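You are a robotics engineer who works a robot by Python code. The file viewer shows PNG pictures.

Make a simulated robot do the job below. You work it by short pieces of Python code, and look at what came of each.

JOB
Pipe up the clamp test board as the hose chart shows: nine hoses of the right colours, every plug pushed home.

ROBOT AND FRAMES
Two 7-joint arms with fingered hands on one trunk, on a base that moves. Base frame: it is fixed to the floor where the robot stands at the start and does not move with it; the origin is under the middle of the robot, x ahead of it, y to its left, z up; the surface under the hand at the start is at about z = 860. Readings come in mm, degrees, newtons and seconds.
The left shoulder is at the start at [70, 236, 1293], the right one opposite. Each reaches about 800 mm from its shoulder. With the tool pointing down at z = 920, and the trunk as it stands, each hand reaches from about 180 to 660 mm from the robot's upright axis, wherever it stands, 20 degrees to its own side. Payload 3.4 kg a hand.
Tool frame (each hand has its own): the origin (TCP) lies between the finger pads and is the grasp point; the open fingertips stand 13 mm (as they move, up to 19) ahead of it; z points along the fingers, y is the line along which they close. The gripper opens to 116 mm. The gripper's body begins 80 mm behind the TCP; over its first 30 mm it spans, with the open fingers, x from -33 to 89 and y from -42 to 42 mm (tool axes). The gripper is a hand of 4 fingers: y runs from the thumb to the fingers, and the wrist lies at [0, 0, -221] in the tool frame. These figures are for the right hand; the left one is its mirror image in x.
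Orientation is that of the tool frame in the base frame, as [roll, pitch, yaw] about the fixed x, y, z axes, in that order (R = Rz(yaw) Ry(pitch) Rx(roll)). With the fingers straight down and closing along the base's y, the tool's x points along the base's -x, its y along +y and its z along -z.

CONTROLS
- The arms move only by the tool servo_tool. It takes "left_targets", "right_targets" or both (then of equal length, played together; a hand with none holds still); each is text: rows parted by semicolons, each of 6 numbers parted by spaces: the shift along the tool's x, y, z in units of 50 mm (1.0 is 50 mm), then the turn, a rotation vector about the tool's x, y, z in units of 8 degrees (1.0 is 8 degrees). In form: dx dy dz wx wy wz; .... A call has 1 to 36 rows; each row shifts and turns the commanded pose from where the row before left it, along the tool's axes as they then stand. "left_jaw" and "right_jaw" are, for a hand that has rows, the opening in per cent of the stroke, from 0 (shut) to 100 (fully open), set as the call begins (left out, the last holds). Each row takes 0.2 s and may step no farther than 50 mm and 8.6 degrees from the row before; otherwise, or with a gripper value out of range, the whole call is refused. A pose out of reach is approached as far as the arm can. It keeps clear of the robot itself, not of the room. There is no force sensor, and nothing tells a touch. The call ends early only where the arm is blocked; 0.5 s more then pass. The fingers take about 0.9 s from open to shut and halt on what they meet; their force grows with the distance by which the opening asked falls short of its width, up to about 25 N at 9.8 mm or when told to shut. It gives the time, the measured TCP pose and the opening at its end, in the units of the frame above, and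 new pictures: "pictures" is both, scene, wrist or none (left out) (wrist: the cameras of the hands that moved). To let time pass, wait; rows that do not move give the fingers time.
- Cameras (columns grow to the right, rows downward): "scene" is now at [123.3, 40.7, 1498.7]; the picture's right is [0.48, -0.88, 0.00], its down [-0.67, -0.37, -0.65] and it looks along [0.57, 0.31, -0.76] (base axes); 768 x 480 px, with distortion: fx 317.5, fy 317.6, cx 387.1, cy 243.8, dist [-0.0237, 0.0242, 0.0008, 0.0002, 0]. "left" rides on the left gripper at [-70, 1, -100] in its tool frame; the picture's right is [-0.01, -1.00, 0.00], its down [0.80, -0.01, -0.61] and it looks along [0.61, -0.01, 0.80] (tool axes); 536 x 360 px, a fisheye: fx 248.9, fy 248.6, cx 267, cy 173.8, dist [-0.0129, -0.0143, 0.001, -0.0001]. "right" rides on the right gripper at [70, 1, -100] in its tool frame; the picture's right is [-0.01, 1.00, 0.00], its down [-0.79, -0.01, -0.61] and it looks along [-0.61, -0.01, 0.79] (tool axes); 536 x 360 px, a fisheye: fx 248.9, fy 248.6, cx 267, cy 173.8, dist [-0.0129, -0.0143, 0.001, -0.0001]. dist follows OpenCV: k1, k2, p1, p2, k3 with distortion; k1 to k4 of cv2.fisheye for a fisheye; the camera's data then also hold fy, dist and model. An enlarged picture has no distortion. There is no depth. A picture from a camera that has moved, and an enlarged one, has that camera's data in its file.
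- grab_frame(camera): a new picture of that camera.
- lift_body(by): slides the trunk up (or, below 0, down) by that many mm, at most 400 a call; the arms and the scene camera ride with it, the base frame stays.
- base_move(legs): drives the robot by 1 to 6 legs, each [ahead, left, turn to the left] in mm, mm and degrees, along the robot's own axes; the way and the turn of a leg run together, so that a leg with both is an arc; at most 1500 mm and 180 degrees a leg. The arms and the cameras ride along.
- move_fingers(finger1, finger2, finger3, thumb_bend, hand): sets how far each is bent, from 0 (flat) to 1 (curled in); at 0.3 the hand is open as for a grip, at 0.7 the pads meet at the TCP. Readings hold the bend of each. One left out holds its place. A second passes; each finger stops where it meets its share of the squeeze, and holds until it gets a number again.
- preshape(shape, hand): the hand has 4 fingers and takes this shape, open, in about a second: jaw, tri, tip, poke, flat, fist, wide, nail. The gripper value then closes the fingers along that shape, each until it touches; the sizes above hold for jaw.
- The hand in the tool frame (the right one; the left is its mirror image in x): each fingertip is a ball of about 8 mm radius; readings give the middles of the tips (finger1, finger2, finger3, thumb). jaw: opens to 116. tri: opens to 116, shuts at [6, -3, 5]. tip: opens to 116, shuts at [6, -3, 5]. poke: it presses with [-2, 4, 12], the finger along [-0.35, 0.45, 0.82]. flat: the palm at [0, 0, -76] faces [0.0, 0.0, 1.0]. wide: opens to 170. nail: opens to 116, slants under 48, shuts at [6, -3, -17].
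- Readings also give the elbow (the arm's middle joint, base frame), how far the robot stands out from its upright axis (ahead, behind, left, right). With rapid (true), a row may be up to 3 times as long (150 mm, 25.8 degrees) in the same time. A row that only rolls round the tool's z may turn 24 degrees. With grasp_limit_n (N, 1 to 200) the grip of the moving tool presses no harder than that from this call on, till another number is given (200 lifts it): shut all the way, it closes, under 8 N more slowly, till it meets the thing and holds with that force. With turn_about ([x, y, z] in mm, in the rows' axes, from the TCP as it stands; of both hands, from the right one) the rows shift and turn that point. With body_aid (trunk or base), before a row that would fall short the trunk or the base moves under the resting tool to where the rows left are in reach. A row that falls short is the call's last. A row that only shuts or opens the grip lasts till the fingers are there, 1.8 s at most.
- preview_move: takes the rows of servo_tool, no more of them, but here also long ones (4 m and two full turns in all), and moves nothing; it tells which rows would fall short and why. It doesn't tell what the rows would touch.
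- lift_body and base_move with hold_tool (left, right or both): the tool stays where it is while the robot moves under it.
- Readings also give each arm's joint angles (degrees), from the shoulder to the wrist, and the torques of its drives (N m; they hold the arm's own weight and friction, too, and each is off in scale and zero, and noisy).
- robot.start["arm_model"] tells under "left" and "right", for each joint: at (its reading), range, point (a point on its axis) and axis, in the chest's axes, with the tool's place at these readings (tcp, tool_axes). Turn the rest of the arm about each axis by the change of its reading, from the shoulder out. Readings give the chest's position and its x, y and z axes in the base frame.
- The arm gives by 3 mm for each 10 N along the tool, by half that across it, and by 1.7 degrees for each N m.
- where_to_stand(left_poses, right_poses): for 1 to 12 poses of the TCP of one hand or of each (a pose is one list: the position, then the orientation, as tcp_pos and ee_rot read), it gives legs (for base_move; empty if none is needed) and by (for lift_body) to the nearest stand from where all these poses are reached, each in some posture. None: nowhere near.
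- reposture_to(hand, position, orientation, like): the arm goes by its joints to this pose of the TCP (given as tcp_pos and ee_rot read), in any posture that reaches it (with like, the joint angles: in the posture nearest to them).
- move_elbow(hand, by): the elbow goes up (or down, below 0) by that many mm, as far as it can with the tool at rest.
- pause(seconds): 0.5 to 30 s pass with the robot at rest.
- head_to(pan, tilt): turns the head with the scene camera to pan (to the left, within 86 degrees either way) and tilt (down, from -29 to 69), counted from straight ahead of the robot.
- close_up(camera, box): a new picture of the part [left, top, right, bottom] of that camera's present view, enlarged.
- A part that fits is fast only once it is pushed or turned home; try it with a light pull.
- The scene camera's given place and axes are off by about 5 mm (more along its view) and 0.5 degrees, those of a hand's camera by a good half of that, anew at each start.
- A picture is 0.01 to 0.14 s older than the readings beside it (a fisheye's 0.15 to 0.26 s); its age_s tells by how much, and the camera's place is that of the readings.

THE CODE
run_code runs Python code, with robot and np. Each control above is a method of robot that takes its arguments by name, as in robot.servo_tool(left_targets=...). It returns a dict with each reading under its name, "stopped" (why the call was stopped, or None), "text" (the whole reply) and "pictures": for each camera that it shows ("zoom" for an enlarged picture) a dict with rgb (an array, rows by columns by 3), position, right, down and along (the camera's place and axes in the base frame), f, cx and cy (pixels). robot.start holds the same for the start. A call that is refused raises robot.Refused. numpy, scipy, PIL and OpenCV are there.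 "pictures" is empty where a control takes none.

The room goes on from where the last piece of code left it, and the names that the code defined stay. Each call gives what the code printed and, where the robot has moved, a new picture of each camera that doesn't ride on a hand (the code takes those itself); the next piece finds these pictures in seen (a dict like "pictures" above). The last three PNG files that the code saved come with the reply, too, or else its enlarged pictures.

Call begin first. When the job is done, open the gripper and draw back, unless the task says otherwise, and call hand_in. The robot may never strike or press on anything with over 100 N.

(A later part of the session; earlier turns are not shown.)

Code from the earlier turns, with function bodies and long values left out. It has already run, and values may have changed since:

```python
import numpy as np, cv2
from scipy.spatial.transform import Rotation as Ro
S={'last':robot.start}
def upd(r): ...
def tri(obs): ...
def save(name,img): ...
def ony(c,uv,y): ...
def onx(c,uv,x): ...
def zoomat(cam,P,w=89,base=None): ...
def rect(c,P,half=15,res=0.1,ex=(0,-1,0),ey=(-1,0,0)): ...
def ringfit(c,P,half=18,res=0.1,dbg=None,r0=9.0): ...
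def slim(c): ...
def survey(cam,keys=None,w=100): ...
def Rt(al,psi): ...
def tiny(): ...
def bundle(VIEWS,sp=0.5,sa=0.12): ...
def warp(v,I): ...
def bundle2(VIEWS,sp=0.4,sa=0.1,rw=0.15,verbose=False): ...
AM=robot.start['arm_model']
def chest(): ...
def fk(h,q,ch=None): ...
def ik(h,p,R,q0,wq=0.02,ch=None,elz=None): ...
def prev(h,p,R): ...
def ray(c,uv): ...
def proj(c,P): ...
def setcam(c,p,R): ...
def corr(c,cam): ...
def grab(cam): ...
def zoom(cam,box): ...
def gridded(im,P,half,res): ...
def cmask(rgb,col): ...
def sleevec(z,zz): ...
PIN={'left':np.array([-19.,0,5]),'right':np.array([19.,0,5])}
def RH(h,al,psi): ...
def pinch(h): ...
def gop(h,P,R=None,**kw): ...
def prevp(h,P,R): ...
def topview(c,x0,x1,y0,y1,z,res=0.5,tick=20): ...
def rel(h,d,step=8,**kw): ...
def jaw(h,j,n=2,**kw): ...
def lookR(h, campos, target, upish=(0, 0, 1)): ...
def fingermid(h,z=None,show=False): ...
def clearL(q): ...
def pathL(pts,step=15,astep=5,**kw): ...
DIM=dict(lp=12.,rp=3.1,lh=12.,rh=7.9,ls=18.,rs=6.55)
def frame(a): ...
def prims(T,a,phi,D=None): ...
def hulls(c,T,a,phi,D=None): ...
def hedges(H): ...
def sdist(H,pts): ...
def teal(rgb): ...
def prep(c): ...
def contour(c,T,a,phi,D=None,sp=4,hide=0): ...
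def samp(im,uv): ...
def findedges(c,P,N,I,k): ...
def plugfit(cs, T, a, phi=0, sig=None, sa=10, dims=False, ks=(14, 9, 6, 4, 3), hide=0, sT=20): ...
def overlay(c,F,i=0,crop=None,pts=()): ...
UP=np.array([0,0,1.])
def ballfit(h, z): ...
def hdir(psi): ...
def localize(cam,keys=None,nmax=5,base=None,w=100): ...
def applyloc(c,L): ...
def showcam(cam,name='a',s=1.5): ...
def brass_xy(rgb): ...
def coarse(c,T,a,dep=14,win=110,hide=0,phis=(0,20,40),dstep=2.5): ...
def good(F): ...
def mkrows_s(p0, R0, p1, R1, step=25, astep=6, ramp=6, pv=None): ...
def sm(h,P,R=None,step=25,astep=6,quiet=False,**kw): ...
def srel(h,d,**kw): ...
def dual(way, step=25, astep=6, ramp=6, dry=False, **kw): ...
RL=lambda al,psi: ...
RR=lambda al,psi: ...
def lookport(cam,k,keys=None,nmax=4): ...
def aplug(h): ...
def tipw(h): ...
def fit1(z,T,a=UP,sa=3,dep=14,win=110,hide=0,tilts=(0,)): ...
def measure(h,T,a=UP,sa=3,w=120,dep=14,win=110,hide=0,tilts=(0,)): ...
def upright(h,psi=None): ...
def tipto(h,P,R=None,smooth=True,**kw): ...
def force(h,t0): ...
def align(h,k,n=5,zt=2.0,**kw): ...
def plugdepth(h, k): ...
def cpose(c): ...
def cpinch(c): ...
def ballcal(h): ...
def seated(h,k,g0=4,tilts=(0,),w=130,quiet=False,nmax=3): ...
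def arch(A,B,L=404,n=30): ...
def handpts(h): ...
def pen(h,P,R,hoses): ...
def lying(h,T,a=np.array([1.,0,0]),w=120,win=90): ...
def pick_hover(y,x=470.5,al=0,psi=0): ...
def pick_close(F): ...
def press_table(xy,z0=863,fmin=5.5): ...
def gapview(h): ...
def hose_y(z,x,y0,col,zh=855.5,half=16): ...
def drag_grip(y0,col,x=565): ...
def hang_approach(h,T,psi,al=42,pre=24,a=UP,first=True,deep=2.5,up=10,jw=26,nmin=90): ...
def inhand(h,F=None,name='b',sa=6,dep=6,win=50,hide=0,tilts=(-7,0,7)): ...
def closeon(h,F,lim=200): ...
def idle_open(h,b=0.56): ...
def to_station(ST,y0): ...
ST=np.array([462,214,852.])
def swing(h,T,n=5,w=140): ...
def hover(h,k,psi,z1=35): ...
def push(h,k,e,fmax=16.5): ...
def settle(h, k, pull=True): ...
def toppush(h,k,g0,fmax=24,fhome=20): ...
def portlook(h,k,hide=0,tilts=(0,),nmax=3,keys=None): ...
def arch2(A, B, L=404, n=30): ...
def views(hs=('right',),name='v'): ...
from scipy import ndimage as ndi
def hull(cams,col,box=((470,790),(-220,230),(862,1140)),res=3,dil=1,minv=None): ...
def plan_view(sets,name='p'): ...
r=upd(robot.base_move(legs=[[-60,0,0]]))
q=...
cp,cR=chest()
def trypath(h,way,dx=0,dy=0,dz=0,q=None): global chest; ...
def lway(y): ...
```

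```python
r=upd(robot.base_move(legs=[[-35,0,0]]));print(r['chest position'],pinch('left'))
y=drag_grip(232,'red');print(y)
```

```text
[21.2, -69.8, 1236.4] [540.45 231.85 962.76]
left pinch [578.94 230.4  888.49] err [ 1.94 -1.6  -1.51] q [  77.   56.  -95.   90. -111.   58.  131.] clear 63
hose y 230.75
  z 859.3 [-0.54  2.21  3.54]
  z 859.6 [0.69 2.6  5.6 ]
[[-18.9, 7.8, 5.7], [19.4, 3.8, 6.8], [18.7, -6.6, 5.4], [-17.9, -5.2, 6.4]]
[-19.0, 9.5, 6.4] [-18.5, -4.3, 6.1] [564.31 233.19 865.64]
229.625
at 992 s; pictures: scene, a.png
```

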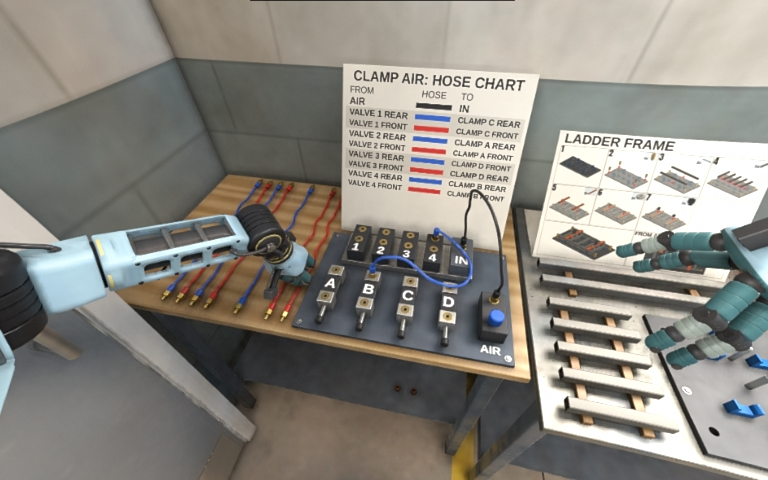

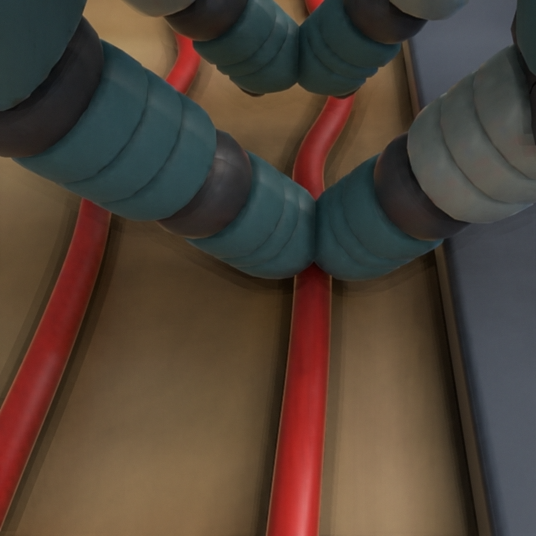

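```python
def drag_grip2(y0,col,x=565,first=True,R=None):
    if first: sm('left',[x+12,y0,890],RL(20,0) if R is None else R,left_jaw=15);upd(robot.pause(seconds=0.5))
    else: rel('left',[0,0,10],step=5);jaw('left',15,4)
    z=zoomat('left',[x,y0,856],w=120);y=hose_y(z,x,y0,col);print('hose y',y)
    if y is None: save('a',z['rgb'][::-1,::-1]);return None
    rel('left',np.array([x,y,872])-cpinch(z),step=6,left_jaw=10);upd(robot.pause(seconds=0.6))
    z=zoomat('left',[x,y,856],w=120);y=hose_y(z,x-8,y,col) or y
    press_table([x,y],z0=863,fmin=6.5);z1=zoomat('left',pinch('left'),w=160);print(S['last']['left_fingertips'])
    r=jaw('left',0,2,grasp_limit_n=5);r=upd(robot.pause(seconds=0.7));print(r['left_fingertips'])
    rel('left',[0,0,6],step=2);r=upd(robot.pause(seconds=0.5));ft=r['left_fingertips'];w=ft[0][1]-ft[3][1];print('gap',w,pinch('left'))
    z=zoomat('left',pinch('left'),w=160);save('a',np.hstack([z1['rgb'][::-1,::-1],z['rgb'][::-1,::-1]]));return y,w
y,w=drag_grip2(230,'red',first=False)
```

```text
hose y 228.125
  z 860.2 [2.35 1.5  1.86]
  z 859.7 [0.31 3.11 7.41]
[[-18.6, 13.2, 4.9], [19.3, 14.2, 4.3], [19.3, -13.9, 4.6], [-18.2, -12.7, 5.0]]
[[-19.2, 9.0, 6.7], [19.1, 7.2, 6.2], [18.8, -5.6, 6.0], [-18.6, -5.1, 5.7]]
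gap 15.799999999999999 [563.81 227.48 861.93]
at 1004 s; pictures: scene, a.png
```

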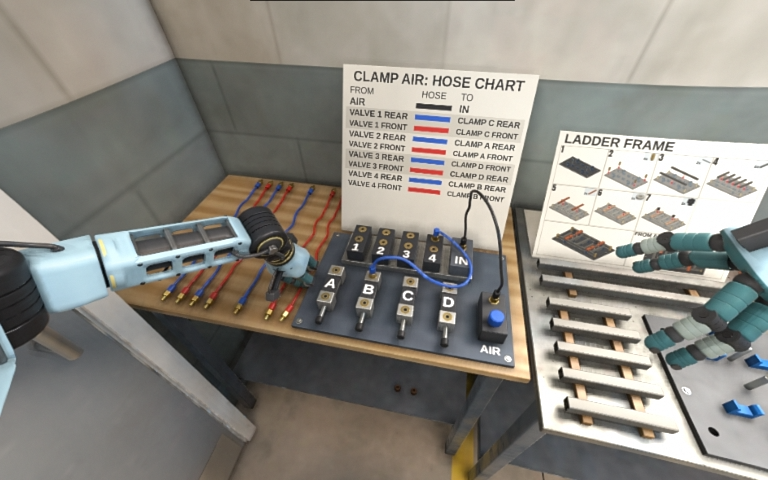

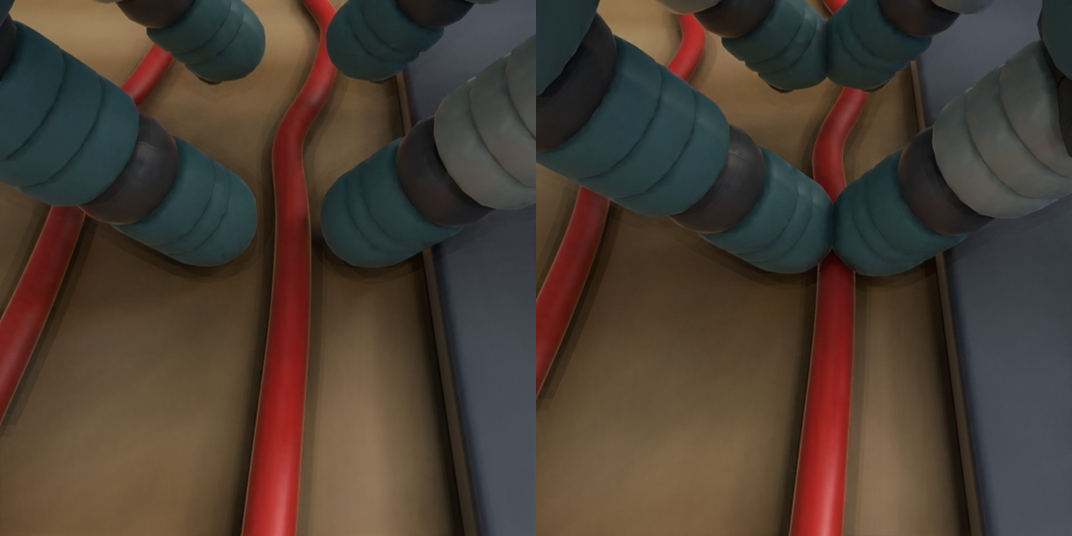

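```python
z0=zoomat('scene',[500,232,856],w=128)
rel('left',[-20,0,0],step=5);r=upd(robot.pause(seconds=0.5));print(r['left_fingertips'],pinch('left'))
z1=zoomat('scene',[500,232,856],w=128);z=zoomat('left',pinch('left'),w=160)
save('a',np.hstack([z0['rgb'],z1['rgb']]));save('b',z['rgb'][::-1,::-1])
```

```text
[[-19.5, 10.7, 5.5], [19.1, 7.2, 6.2], [18.8, -5.6, 6.0], [-18.6, -5.1, 5.7]] [543.7  229.18 863.46]
at 1006 s; pictures: scene, a.png, b.png
```

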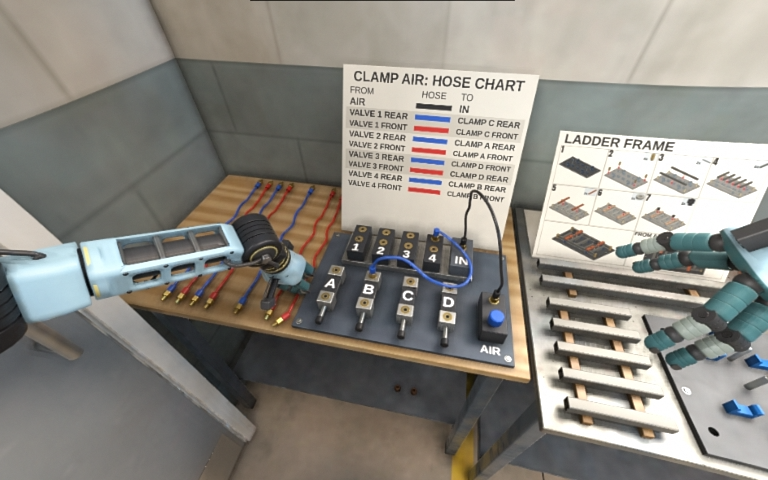

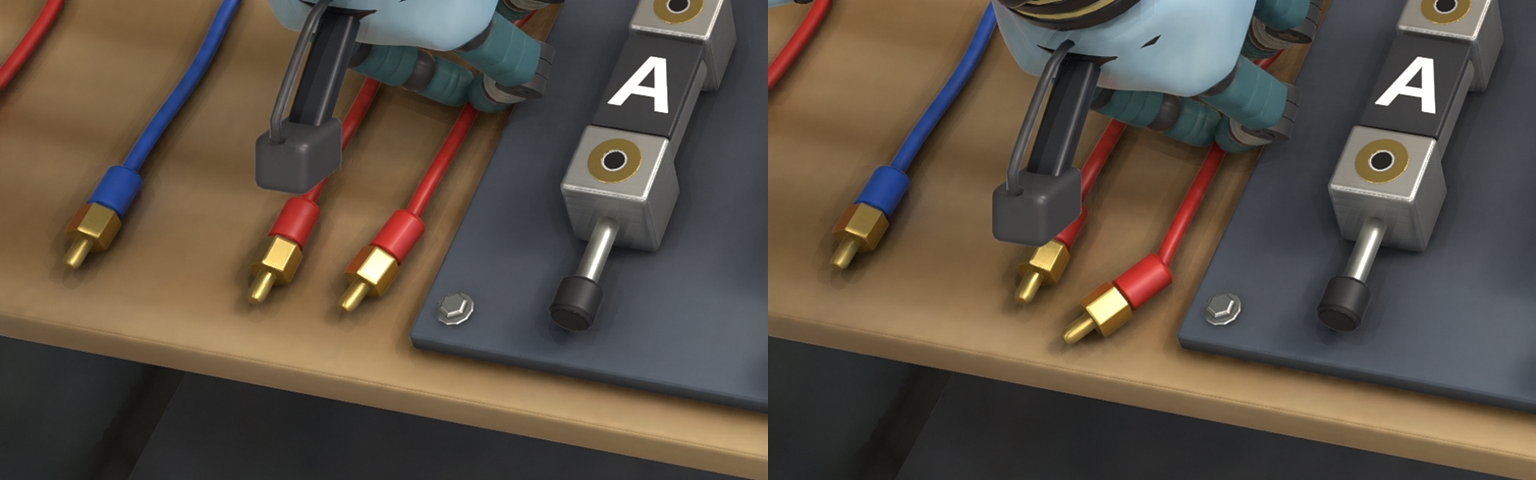

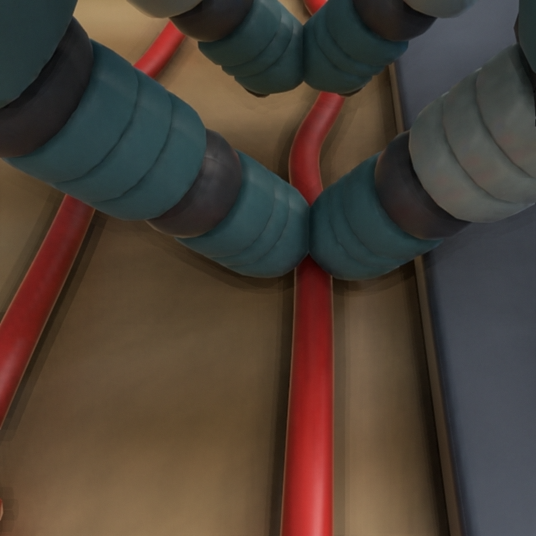

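```python
def drag_out(y,x=452):
    sm('left',[x,y,865],step=8);rel('left',[0,0,-3],step=2);jaw('left',17,5);srel('left',[0,0,38],step=10)
    sm('left',[372,y+3,900],RL(30,-15),step=12);upd(robot.pause(seconds=1.0))
    z,F=measure('left',np.array([397,y,805.]),UP,w=130,dep=25,win=170);print(F['T'],F['a'],F['cost'],F['ne']);save('a',overlay(z,F));return F
F=drag_out(229)
```

```text
left pinch [453.3  229.28 863.56] err [ 1.3   0.28 -1.44] q [  70.   74.  -98.  119. -127.   58.  147.] clear 75
left pinch [451.8  229.88 899.46] err [-0.5  0.   1.7] q [  73.   77.  -95.  123. -123.   62.  145.] clear 71
left pinch [374.29 232.67 900.96] err [2.29 0.67 0.96] q [  65.  100.  -99.  142. -138.   43.  136.] clear 57
[396.3  226.49 798.41] [-0.02  0.    1.  ] 0.1135317062685989 86
at 1020 s; pictures: scene, a.png
```

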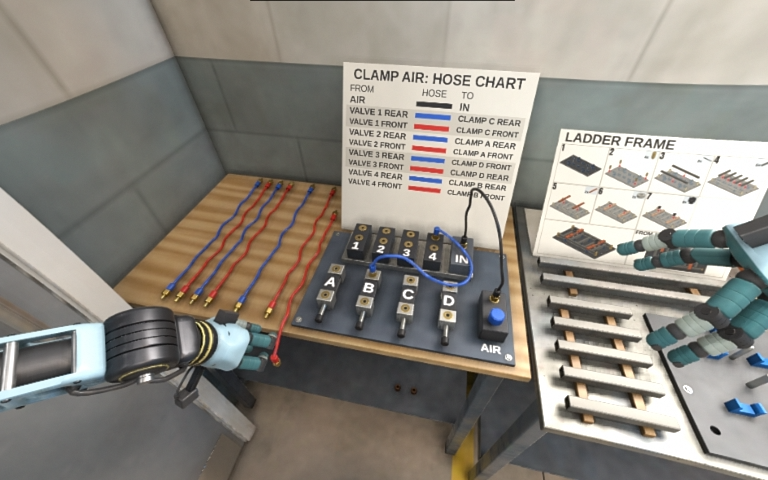

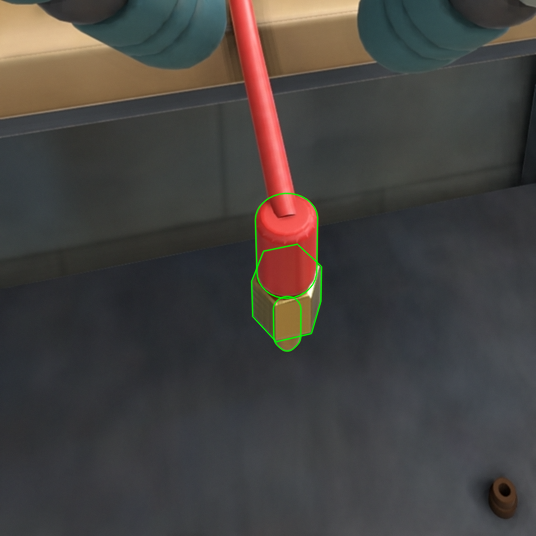

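```python
sm('left',[366,240,865],RL(36,-25),step=12,left_jaw=26)
ok,F=hang_approach('left',F['T'],-25,al=40);print(ok,np.round(S['last']['left_joint angles']))
```

```text
left pinch [364.47 239.08 862.74] err [-1.53 -0.92 -2.26] q [  60.  101. -106.  136. -151.   24.  132.] clear 58
pre [397.67 226.   794.57] [-0. -0.  1.] cost 0.20 172
ahead,left,up [11.01 -0.31 -9.26] cost 0.23 173 [ 0. -0.  1.]
ahead,left,up [ 6.24 -1.14 -7.04] cost 0.14 176 [0. 0. 1.]
ahead,left,up [ 3.27 -2.22 -5.5 ] cost 0.19 181 [-0.  0.  1.]
ahead,left,up [ 1.52 -6.11 -4.48] cost 0.18 181 [ 0.01 -0.01  1.  ]
ahead,left,up [ 0.66 -6.81 -1.16] cost 0.26 192 [ 0.01 -0.01  1.  ]
ahead,left,up [ 0.2  -6.38  0.32] cost 0.26 192 [0.01 0.01 1.  ]
False [ 102.   90. -148.  130. -162.   25.  146.]
at 1042 s; pictures: scene, a.png
```

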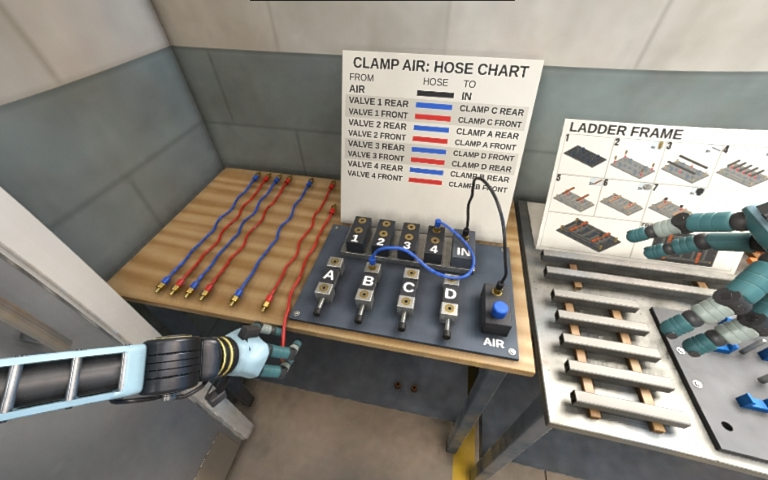

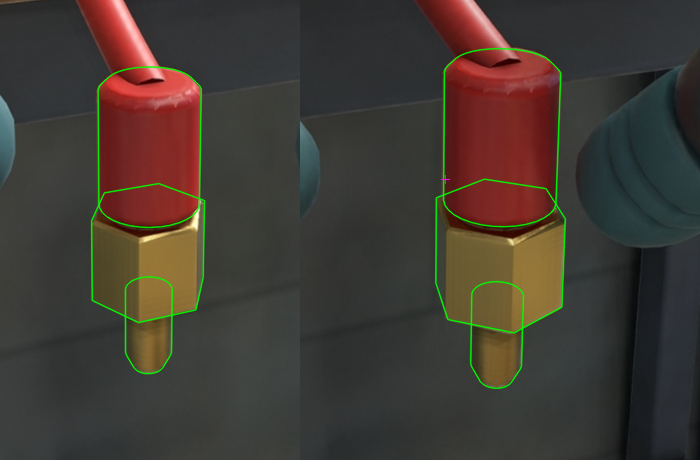

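```python
Tplug=F['T'].copy()
rel('left',-28*hdir(-25)+[0,0,12],step=6);print(np.round(S['last']['left_joint angles']),S['last']['chest position'],Tplug)
cp,cR=chest()
q0=np.array([63,92,-105,128,-150,24,135.])
for psi in (-25,-35,-45,-55):
    for al in (36,40):
        print(psi,al,end=' ');trypath('left',[(Tplug+[0,0,26.5],RL(al,psi))],q=q0)
qf=q0+[0,0,0,0,180,-48,-180]
print('flipped');trypath('left',lway(232)+[([610,160,1285],RL(40,-50)),([690,170,1030],RL(42,-80)),([682,-67,930],RL(42,-80)),([721,112,930],RL(42,-80))],q=qf)
```

```text
[  88.   99. -135.  134. -156.   24.  134.] [23.9, -68.8, 1211.2] [398.74 207.63 791.32]
-25 36    [399. 208. 818.] [  61.   88. -106.  130. -157.   29.  143.] 0.0 58 [ 120.  438. 1187.]
-25 40    [399. 208. 818.] [ -35.   85.  -11.  130. -163.   27.  142.] 0.3 59 [  97.  437. 1173.]
-35 36    [399. 208. 818.] [  62.   89. -106.  127. -140.   23.  118.] 0.0 58 [ 116.  438. 1190.]
-35 40    [399. 208. 818.] [  61.   90. -107.  127. -150.   17.  126.] 0.0 57 [ 110.  439. 1192.]
-45 36    [399. 208. 818.] [  64.   89. -106.  124. -114.   20.   85.] 0.1 58 [ 117.  438. 1191.]
-45 40    [399. 208. 818.] [  62.   90. -106.  123. -110.   14.   80.] 0.1 57 [ 111.  439. 1192.]
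-55 36    [399. 208. 818.] [  63.   88. -103.  120.  -89.   23.   55.] 0.1 58 [ 121.  438. 1189.]
-55 40    [399. 208. 818.] [  61.   89. -104.  119.  -77.   19.   41.] 0.1 58 [ 116.  438. 1191.]
flipped
   [565 232 860] [ 76.  58. -95.  93.  67. -58. -47.] 0.0 61 [ 256.  381. 1168.]
   [452 232 867] [ 74.  76. -97. 122.  57. -60. -35.] 0.0 71 [ 178.  425. 1183.]
   [385 232 900] [  72.   98. -100.  143.   44.  -51.  -37.] 1.1 56 [  81.  440. 1210.]
   [372 237 842] [  67.  101. -114.  135.   21.  -20.  -42.] 0.0 57 [  60.  439. 1212.]
   [396 227 832] [  68.   94. -114.  131.   19.  -22.  -37.] 0.0 56 [  91.  440. 1200.]
   [404 227 875] [  69.   99. -106.  136.   38.  -26.  -53.] 0.0 56 [  72.  440. 1211.]
   [ 470  232 1000] [ 85.  92. -89. 132.  74. -55. -66.] 0.0 56 [ 109.  440. 1211.]
   [ 560  232 1160] [102.  70. -78. 104.  91. -77. -75.] 0.0 62 [ 207.  413. 1242.]
   [ 570  232 1325] [119.  51. -73.  73.  97. -97. -87.] 0.0 82 [ 257.  360. 1313.]
   [ 459  216 1322] [ 121.   66.  -68.   99.  108. -102.  -78.] 0.0 73 [ 202.  404. 1292.]
   [ 610  160 1285] [ 109.   45.  -70.   67.  106.  -89. -110.] 0.0 94 [ 289.  338. 1292.]
   [ 690  170 1030] [  81.   23.  -46.   23.   91.  -90. -171.] 8.5 181 [ 351.  252. 1192.]
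   [682 -67 930] [  76.   -5.  -50.   12.   88.  -69. -166.] 1.7 313 [ 358.  120. 1163.]
   [721 112 930] [  73.   16.  -49.   23.   90.  -74. -171.] 26.3 213 [ 353.  220. 1149.]
at 1045 s; pictures: scene
```

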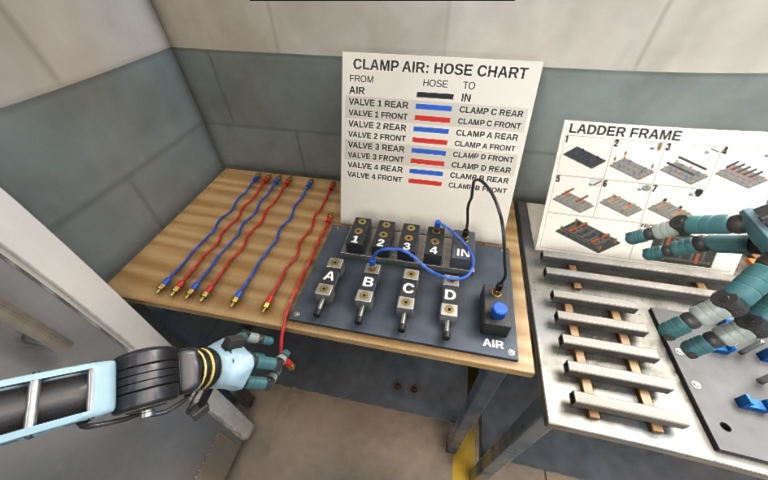

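```python
q0=np.array(S['last']['left_joint angles'])
for P,R in [([350,225,900],RL(38,-30)),([440,230,1030],RL(50,-35)),([480,230,1050],RL(65,-35)),([500,230,1080],RL(75,-35))]:
    q0=trypath('left',[(P,R)],q=q0)
qf=np.array([70,90,-100,128,20,-25,-40.])
for psi in (-10,0,10): trypath('left',[(Tplug+[0,0,26.5],RL(40,psi))],q=qf)
```

```text
[350 225 900] [  84.  114. -118.  143. -116.   30.   92.] 7.7 71 [   0.  425. 1208.]
   [ 440  230 1030] [ 100.  111. -103.  137.  -85.   41.   77.] 0.0 65 [  22.  431. 1193.]
   [ 480  230 1050] [ 106.  110. -114.  131.  -72.   25.   60.] 0.0 65 [  27.  431. 1181.]
   [ 500  230 1080] [ 118.  112. -124.  129.  -59.   21.   45.] 0.0 68 [  29.  428. 1160.]
   [399. 208. 818.] [  57.   85. -107.  134.    1.  -42.   -7.] 0.0 61 [ 129.  435. 1178.]
   [399. 208. 818.] [  55.   81. -106.  135.   -0.  -53.    3.] 0.0 65 [ 144.  431. 1166.]
   [399. 208. 818.] [  54.   76. -104.  135.    1.  -64.   10.] 0.0 71 [ 160.  425. 1153.]
at 1045 s; pictures: none, as the robot has not moved
```

```python
sm('left',[372,225,890],RL(38,-30),step=15)
sm('left',[450,225,1030],RL(50,-35),step=20)
sm('left',[530,220,1080],RL(75,-38),step=20)
q=np.array(S['last']['left_joint angles']);like=q+[0,0,0,0,180,-2*q[5],-180];print(like)
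r=upd(robot.reposture_to(hand='left',position=list(S['last']['left_tcp_pos']),orientation=list(S['last']['left_ee_rot']),like=[float(v) for v in like]))
print(r['stopped'],np.round(r['left_joint angles']),pinch('left'),clearL(r['left_joint angles']),r['chest position'])
```

```text
left pinch [371.67 226.67 891.71] err [-0.33  1.67  1.71] q [  80.  109. -115.  141. -125.   30.  104.] clear 63
left pinch [ 450.28  225.36 1030.78] err [0.28 0.36 0.78] q [ 88. 108. -93. 136. -86.  36.  80.] clear 61
left pinch [ 530.16  217.95 1078.31] err [ 0.16 -2.05 -1.69] q [ 103.  101. -113.  123.  -38.   17.   28.] clear 57
[ 103.3  100.8 -112.8  122.8  141.9  -17.  -152.2]
None [ 27. 104. -45. 123.  23.  14. -26.] [ 530.55  218.6  1079.01] 60.59742202507613 [24.0, -68.7, 1211.0]
at 1058 s; pictures: scene
```

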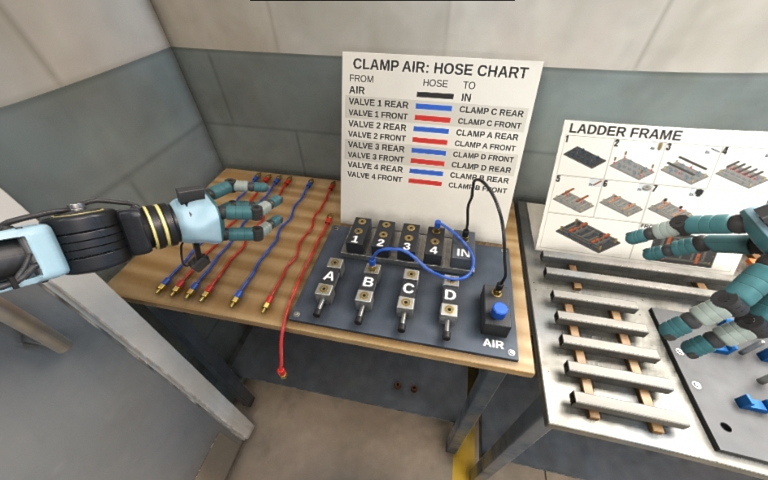

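```python
cp,cR=chest();P,R=np.array([520,220,1050.]),RL(50,-5)
qt=trypath('left',[(P,R)],q=np.array([70,85,-75,125,50,-50,-45.]))
eul=Ro.from_matrix(R).as_euler('xyz',degrees=True)
q=np.array(S['last']['left_joint angles'])
print([ (fk('left',q+(qt-q)*s)[0].round(),round(clearL(q+(qt-q)*s))) for s in (0.25,0.5,0.75)])
r=upd(robot.reposture_to(hand='left',position=[float(v) for v in P-R@PIN['left']],orientation=[float(v) for v in eul],like=[float(v) for v in qt]))
print(r['stopped'],np.round(r['left_joint angles']),pinch('left'),clearL(r['left_joint angles']),r['chest position'])
```

```text
[ 520.  220. 1050.] [ 72.  87. -73. 135.  51. -56. -35.] 0.0 59 [ 133.  437. 1207.]
[(array([ 551.,  230., 1100.]), 57), (array([ 559.,  234., 1093.]), 56), (array([ 551.,  228., 1080.]), 57)]
None [ 47.  86. -48. 135.  49. -56. -35.] [ 520.58  220.34 1050.79] 60.27082060983628 [24.1, -70.1, 1218.8]
at 1060 s; pictures: scene
```

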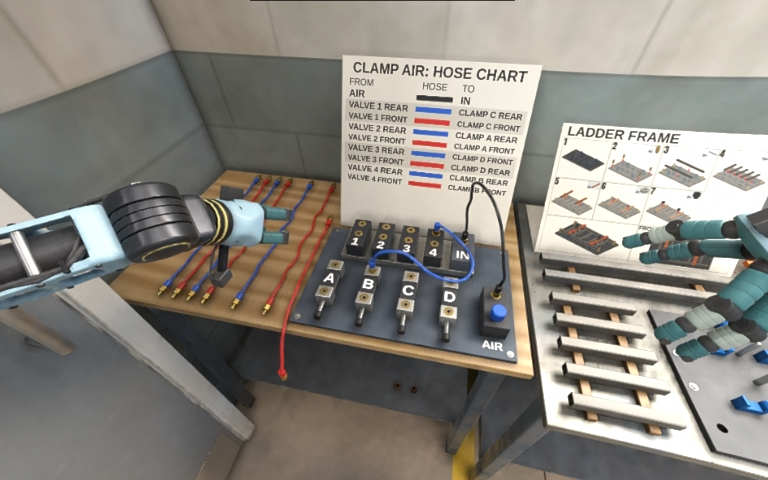

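```python
sm('left',[440,222,960],RL(35,-8),step=20)
sm('left',[380,220,890],RL(32,-8),step=15);upd(robot.pause(seconds=0.7))
z,F=measure('left',np.array([397,216,794.]),UP,w=130,dep=20,win=170);print(F['T'],F['a'],F['cost'],F['ne']);save('a',overlay(z,F))
```

```text
left pinch [440.24 221.03 959.29] err [ 0.24 -0.97 -0.71] q [ 39.  93. -55. 141.  50. -54. -36.] clear 58
left pinch [380.79 221.89 888.38] err [ 0.79  1.89 -1.62] q [ 30.  96. -65. 144.  32. -47. -25.] clear 57
[388.92 208.48 755.82] [0.   0.03 1.  ] 0.35256162391473683 51
at 1067 s; pictures: scene, a.png
```

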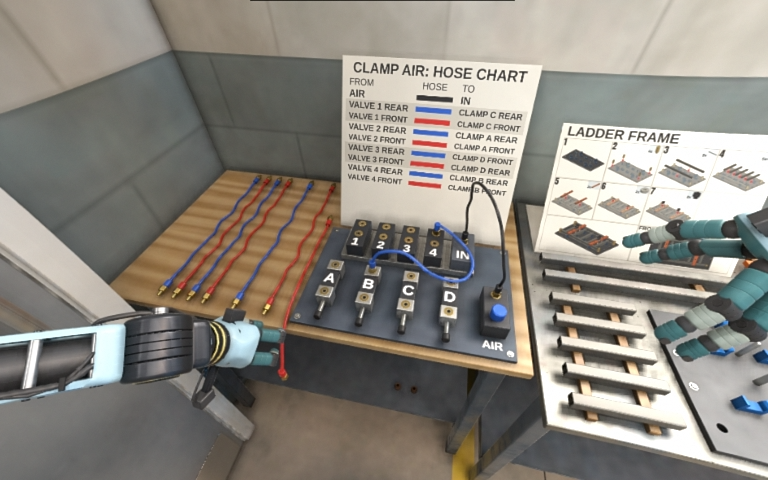

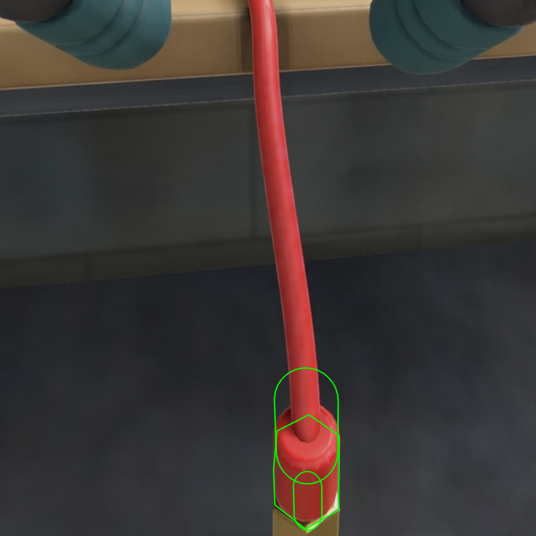

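```python
zs=zoom('scene',[283-64,376-40,283+64,376+40]);zl=zoomat('left',[375,208,765],w=130)
def cen(z,col,near=None):
    m=cmask(z['rgb'],col);d=ndi.distance_transform_edt(m);v,u=np.unravel_index(d.argmax(),d.shape);k=d>0.85*d.max();vv,uu=np.nonzero(k);return np.array([uu.mean(),vv.mean()]),d.max()
a,b=cen(zs,'red'),cen(zl,'red');X,res=tri([(zs,a[0]),(zl,b[0])]);print(X,res,a,b)
z,F=measure('left',X-[0,0,32],UP,w=130,dep=10,win=100);print(F['T'],F['a'],F['cost'],F['ne']);save('a',overlay(z,F));save('b',zs['rgb'])
cp,cR=chest()
for psi in (-10,0,10): trypath('left',[(X+[0,0,-5],RL(40,psi)),(X+[0,0,5]-24*hdir(psi),RL(40,psi))])
```

```text
[386.   210.62 777.29] [1.3612166353278392, 1.3612166353278785] (array([379.16, 220.2 ]), np.float64(21.213203435596427)) (array([287.91,  59.64]), np.float64(31.0))
[383.48 210.18 754.45] [-0.01  0.01  1.  ] 0.14581972828299428 55
   [386. 211. 772.] [ 14.  79. -71. 125. -10. -39.  -4.] 0.0 68 [ 119.  428. 1146.]
   [362. 215. 782.] [ 12.  84. -72. 130. -15. -40.   1.] 0.0 63 [ 111.  433. 1165.]
   [386. 211. 772.] [ 14.  76. -71. 126. -10. -50.   1.] 0.0 74 [ 123.  422. 1130.]
   [362. 211. 782.] [ 12.  79. -72. 131. -13. -52.   5.] 0.0 68 [ 115.  428. 1145.]
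   [386. 211. 772.] [ 15.  71. -71. 127.  -8. -60.   7.] 0.0 81 [ 128.  415. 1112.]
   [362. 206. 782.] [ 12.  74. -72. 132. -12. -63.   9.] 0.0 77 [ 121.  419. 1122.]
at 1067 s; pictures: a.png, b.png
```

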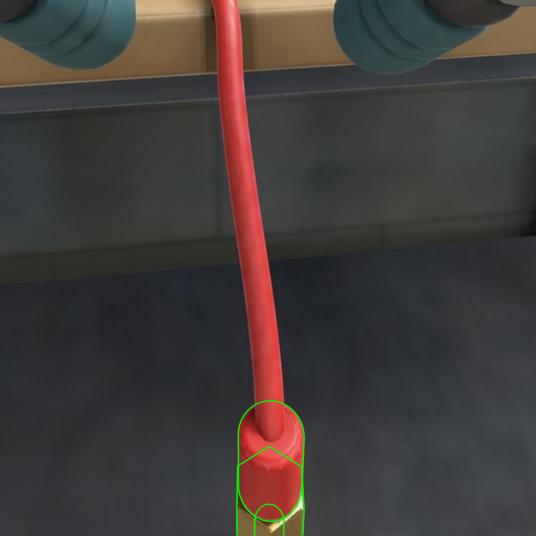

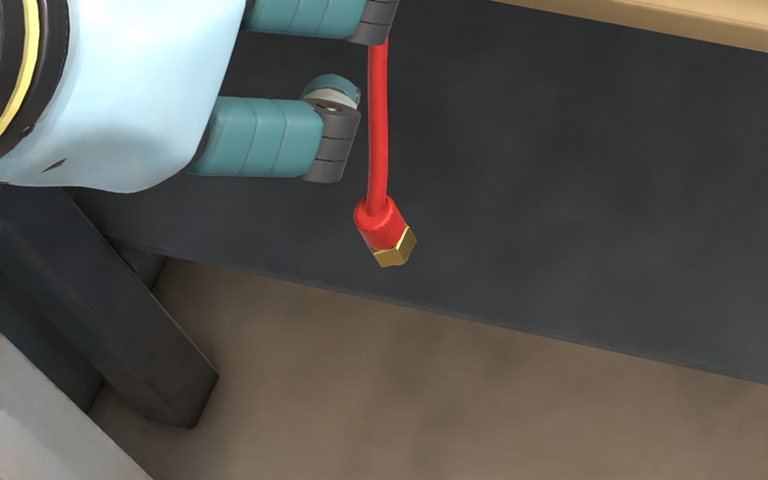

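```python
sm('left',[362,212,835],RL(36,-3),step=12,left_jaw=26)
ok,F=hang_approach('left',np.array([385,210.5,751]),0,al=40);print(ok,np.round(S['last']['left_joint angles']))
```

```text
left pinch [360.61 210.49 835.92] err [-1.39 -1.51  0.92] q [ 22.  89. -74. 142.   3. -51.  -5.] clear 59
pre [383.06 210.02 750.09] [-0.03  0.    1.  ] cost 0.25 179
ahead,left,up [-1.83 -0.22 -0.78] cost 0.48 191 [-0.01 -0.    1.  ]
False [ 18.  77. -76. 128. -10. -51.   4.]
at 1074 s; pictures: scene, a.png
```

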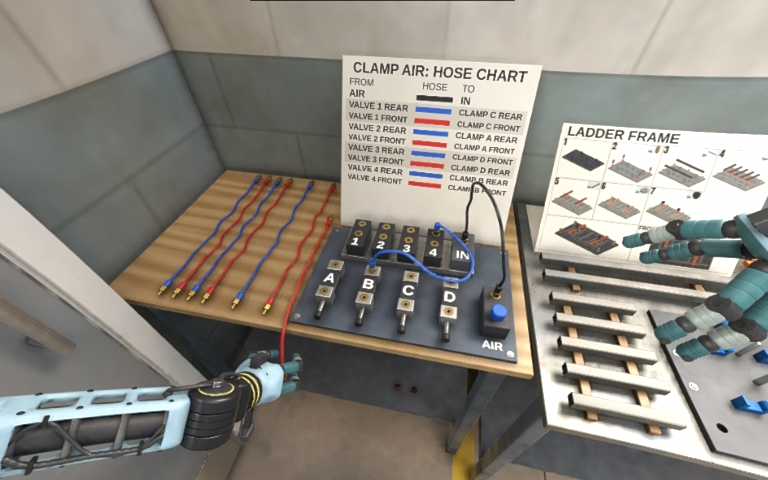

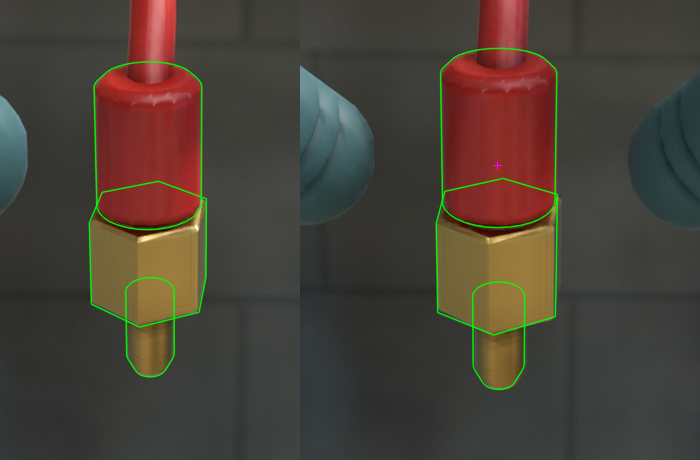

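```python
F=closeon('left',F);idle_open('left');upd(robot.pause(seconds=0.5));z,F=inhand('left');print(S['last']['left_fingertips'])
```

```text
4.2 [[-19.1, 13.0, 4.8], [19.0, 4.9, 3.9], [18.8, -4.3, 3.6], [-18.2, -10.8, 4.3]]
left in hand: angle 39.0 side 1.3 s 31.2 out 3.4 lat 0.8 cost 0.49 140
left in hand: angle 42.5 side 0.3 s 27.7 out -0.8 lat 1.4 cost 0.42 170
[[-18.3, 12.4, 5.4], [18.6, 24.9, 5.2], [18.6, -24.3, 4.9], [-19.0, -10.1, 5.3]]
at 1080 s; pictures: scene, b.png
```

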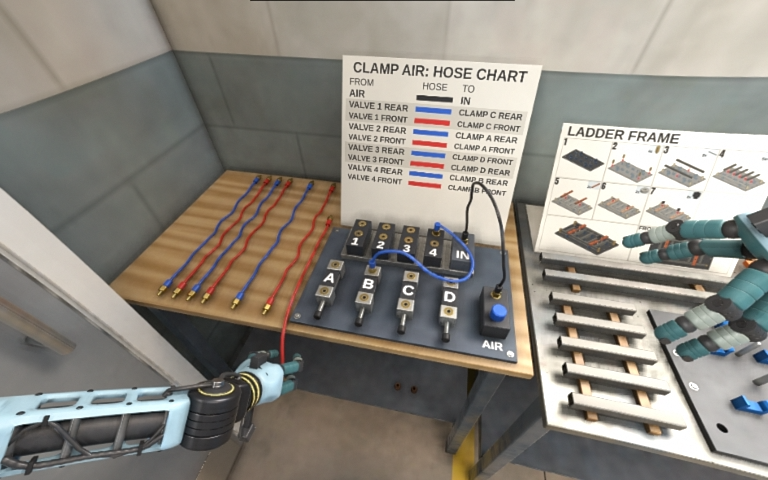

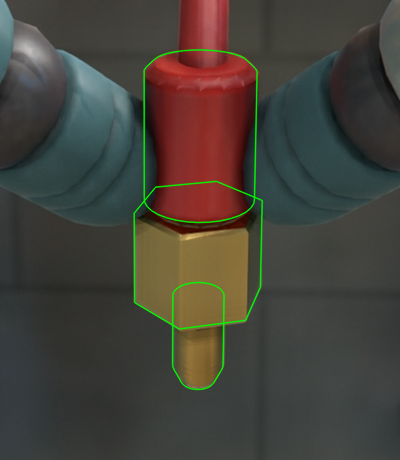

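```python
dual([([390,212,830],RL(40,-3),None,None),([400,218,890],RL(38,-10),None,None),([470,228,1000],RL(35,-20),None,None)],step=12)
upd(robot.pause(seconds=0.5));z,F=inhand('left')
```

```text
max span 642 rows 26
L [470.79 228.9  999.92] [ 0.79  0.9  -0.08] [ 39.  93. -44. 132.  73. -52. -64.] clear 58 
R [ 425.4  -328.38 1118.92] [0.1 0.2 0. ] [111.  84. -95. 114. -53.  82.  38.]
left in hand: angle 41.1 side -0.2 s 27.4 out -1.8 lat 0.7 cost 0.33 153
at 1086 s; pictures: scene, b.png
```

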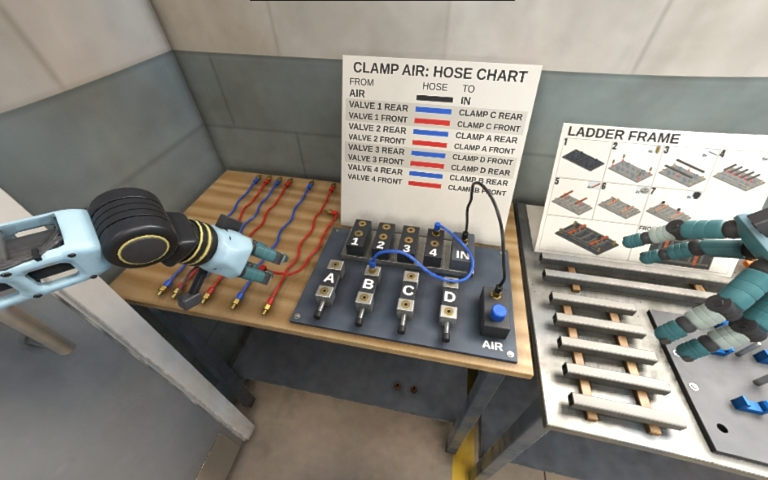

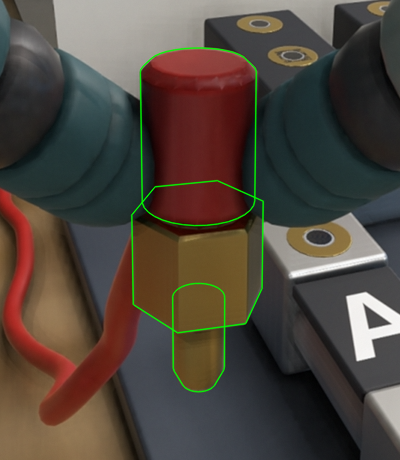

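```python
to_station(ST,232)
sm('right',[440,-100,1060],RR(38,48),step=25,right_jaw=30)
sm('right',ST+[0,0,85]-62*hdir(48),RR(38,48),step=20);upd(robot.pause(seconds=1.0))
showcam('right','r')
```

```text
max span 614 rows 29
L [ 571.12  230.9  1322.64] [ 1.12 -1.1  -2.36] [ 103.   47.  -49.   76.   83. -107.  -86.] clear 83 
R [ 425.2  -328.68 1118.82] [-0.1 -0.3 -0.1] [111.  84. -95. 115. -53.  82.  38.]
left pinch [ 458.49  215.86 1323.2 ] err [-0.51 -0.14  1.2 ] q [ 106.   63.  -49.  100.  102. -108.  -76.] clear 61
right pinch [ 441.06  -99.51 1060.73] err [1.06 0.49 0.73] q [ 110.   48. -102.  132. -104.   54.  135.] 
right pinch [418.89 167.92 939.14] err [-1.63 -0.    2.14] q [  86.  -11. -102.   87. -129.   58.  156.]
at 1108 s; pictures: scene, r.png
```

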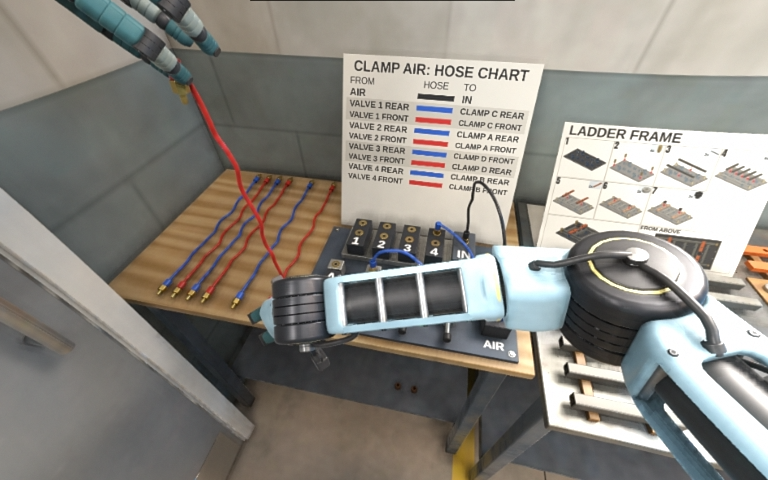

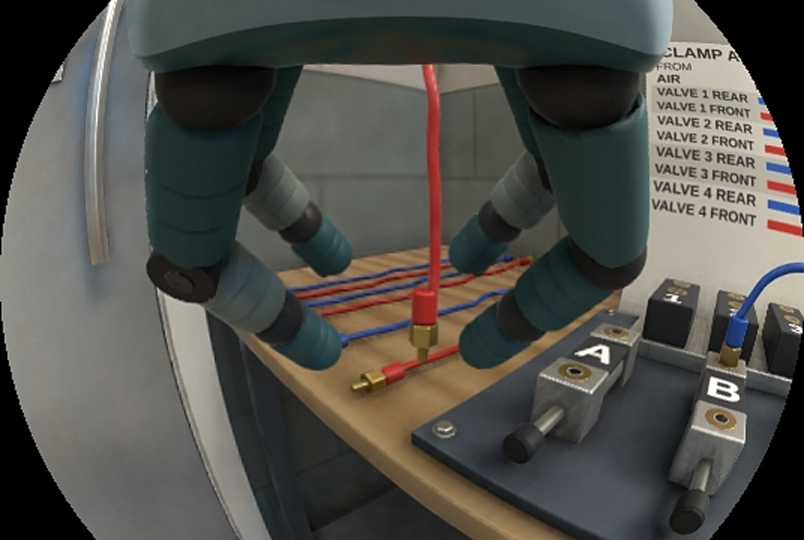

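```python
def findhang(h,col,zt=890):
    # first guess: the ray through the sleeve's blob, cut at the height where the sleeve should hang
    z=zoomat(h,np.r_[ST[:2],zt+25],w=170);uv,d=cen(z,col);v=ray(z,uv)[0]
    dist=DIM['rs']*z['f']/d if 'f' in z else 170
    X=z['position']+v*dist;print('guess',X,d);return X-[0,0,31.5]
T=findhang('right','red')
m,amp=swing('right',T);print(m,amp)
z,F=measure('right',m,w=140,dep=14,sa=5,tilts=(-6,0,6));print(F['T'],F['a'],F['cost']);save('a',overlay(z,F))
```

```text
guess [486.   216.23 922.17] 23.0
  1110.0 [484.74 215.59 893.19] 0.14 97
  1113.2 [485.21 214.52 893.31] 0.12 98
  1114.3 [488.68 211.21 893.02] 0.09 93
  1115.4 [487.77 211.89 893.11] 0.09 98
  1117.0 [487.81 211.51 893.13] 0.10 100
[486.71 213.4  893.17] [1.97 2.19 0.15]
[488.09 211.57 893.04] [-0.01 -0.01  1.  ] 0.11197227809185648
at 1117 s; pictures: scene, a.png
```

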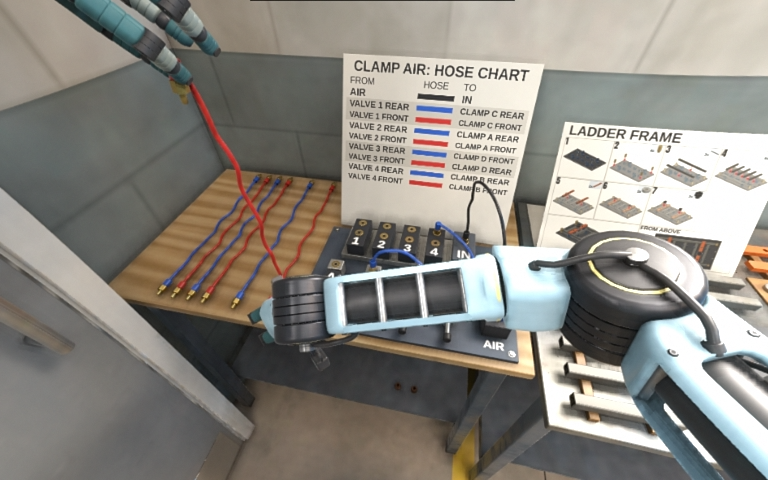

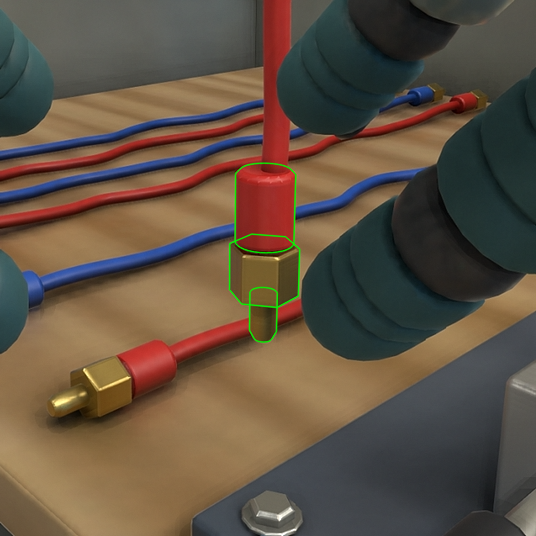

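```python
ok,F=hang_approach('right',m,48,al=40);print(ok,np.round(S['last']['right_joint angles']))
```

```text
pre [488.21 211.5  893.3 ] [-0.01 -0.01  1.  ] cost 0.17 185
ahead,left,up [-2.26  0.55 -0.79] cost 0.18 204 [-0.01 -0.01  1.  ]
True [  79.  -23. -103.   58. -124.   47.  139.]
at 1122 s; pictures: scene, a.png
```

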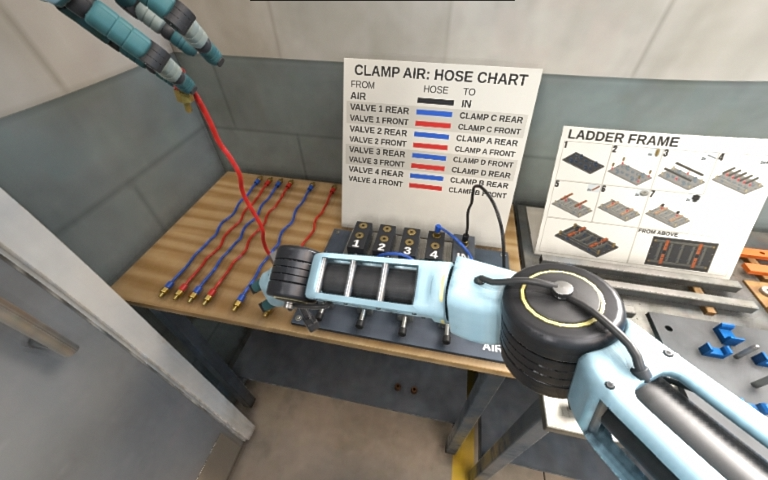

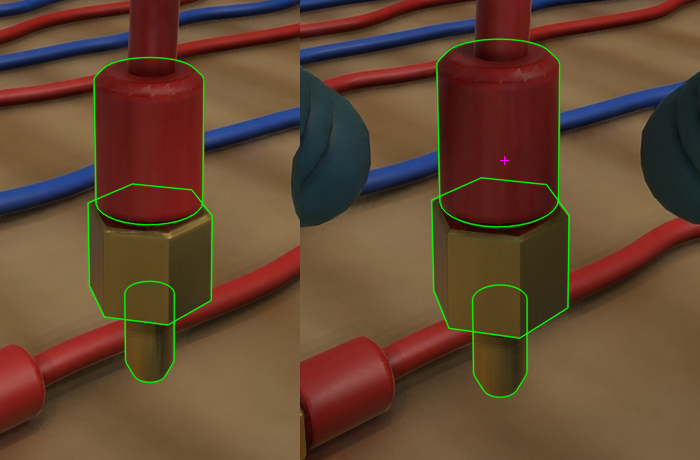

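```python
F=closeon('right',F);idle_open('right');upd(robot.pause(seconds=0.5));z,F=inhand('right');print(S['last']['right_fingertips'],pinch('left'),pinch('right'),S['last']['chest position'])
```

```text
6.5 [[19.0, 11.9, 4.2], [-19.0, 4.6, 3.0], [-19.1, -4.5, 3.1], [18.6, -10.3, 3.4]]
right in hand: angle 36.4 side 1.6 s 30.4 out 0.5 lat 0.5 cost 0.47 145
right in hand: angle 40.0 side 0.9 s 26.9 out -2.6 lat -0.1 cost 0.27 164
[[18.8, 11.6, 3.8], [-19.0, 23.4, 4.5], [-18.5, -21.9, 4.6], [18.8, -11.6, 3.9]] [ 458.97  219.13 1323.6 ] [488.73 212.8  920.71] [24.0, -66.8, 1225.8]
at 1127 s; pictures: scene, b.png
```

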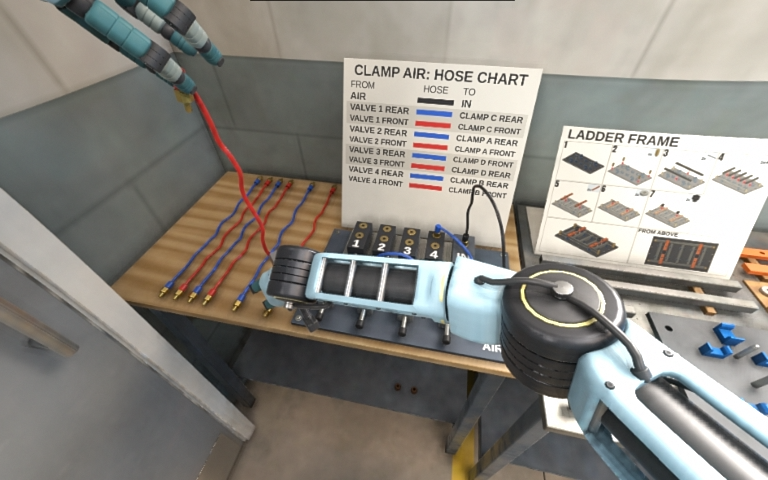

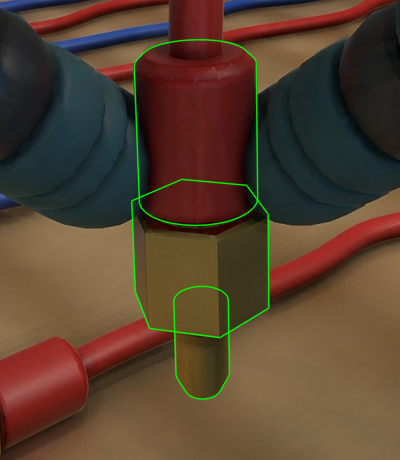

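```python
dual([([480,200,1335],RL(38,-35),[490,190,975],RR(40,45)),([565,125,1290],RL(40,-45),[520,61,975],RR(40,25))],step=15)
ok,e,F=hover('right','BF',22);print(ok,e,np.round(S['last']['right_joint angles']))
```

```text
max span 404 rows 18
L [ 563.75  122.45 1289.32] [-1.25 -2.55 -0.68] [ 96.  48. -53.  90.  95. -92. -90.] clear 78 
R [518.68  61.15 976.08] [-1.32  0.15  1.08] [  88.    4. -100.   93. -132.   66.  167.]
right pinch [525.68  60.83 955.7 ] err [ 3.19 -1.64 -2.14] q [  83.    2.  -99.   90. -137.   68.  168.] 
right in hand: angle 45.9 side 0.3 s 27.3 out -3.0 lat -0.5 cost 0.30 168
right pinch [519.71  63.63 931.72] err [-2.92  0.68  1.41] q [  77.    3. -100.   92. -150.   68.  173.] 
tip-port [0.43 1.85 7.15] axis [-0.02 -0.01  1.  ] cost 0.27 150 ['BF', 'CF', 'AF'] res 0.02
tip-port [-0.19  0.32  1.67] axis [-0.01 -0.01  1.  ] cost 0.28 157 ['BF', 'CF', 'AF'] res 0.02
True [-0.19  0.32  1.67] [  75.    3. -100.   92. -151.   68.  173.]
at 1140 s; pictures: scene, a.png
```

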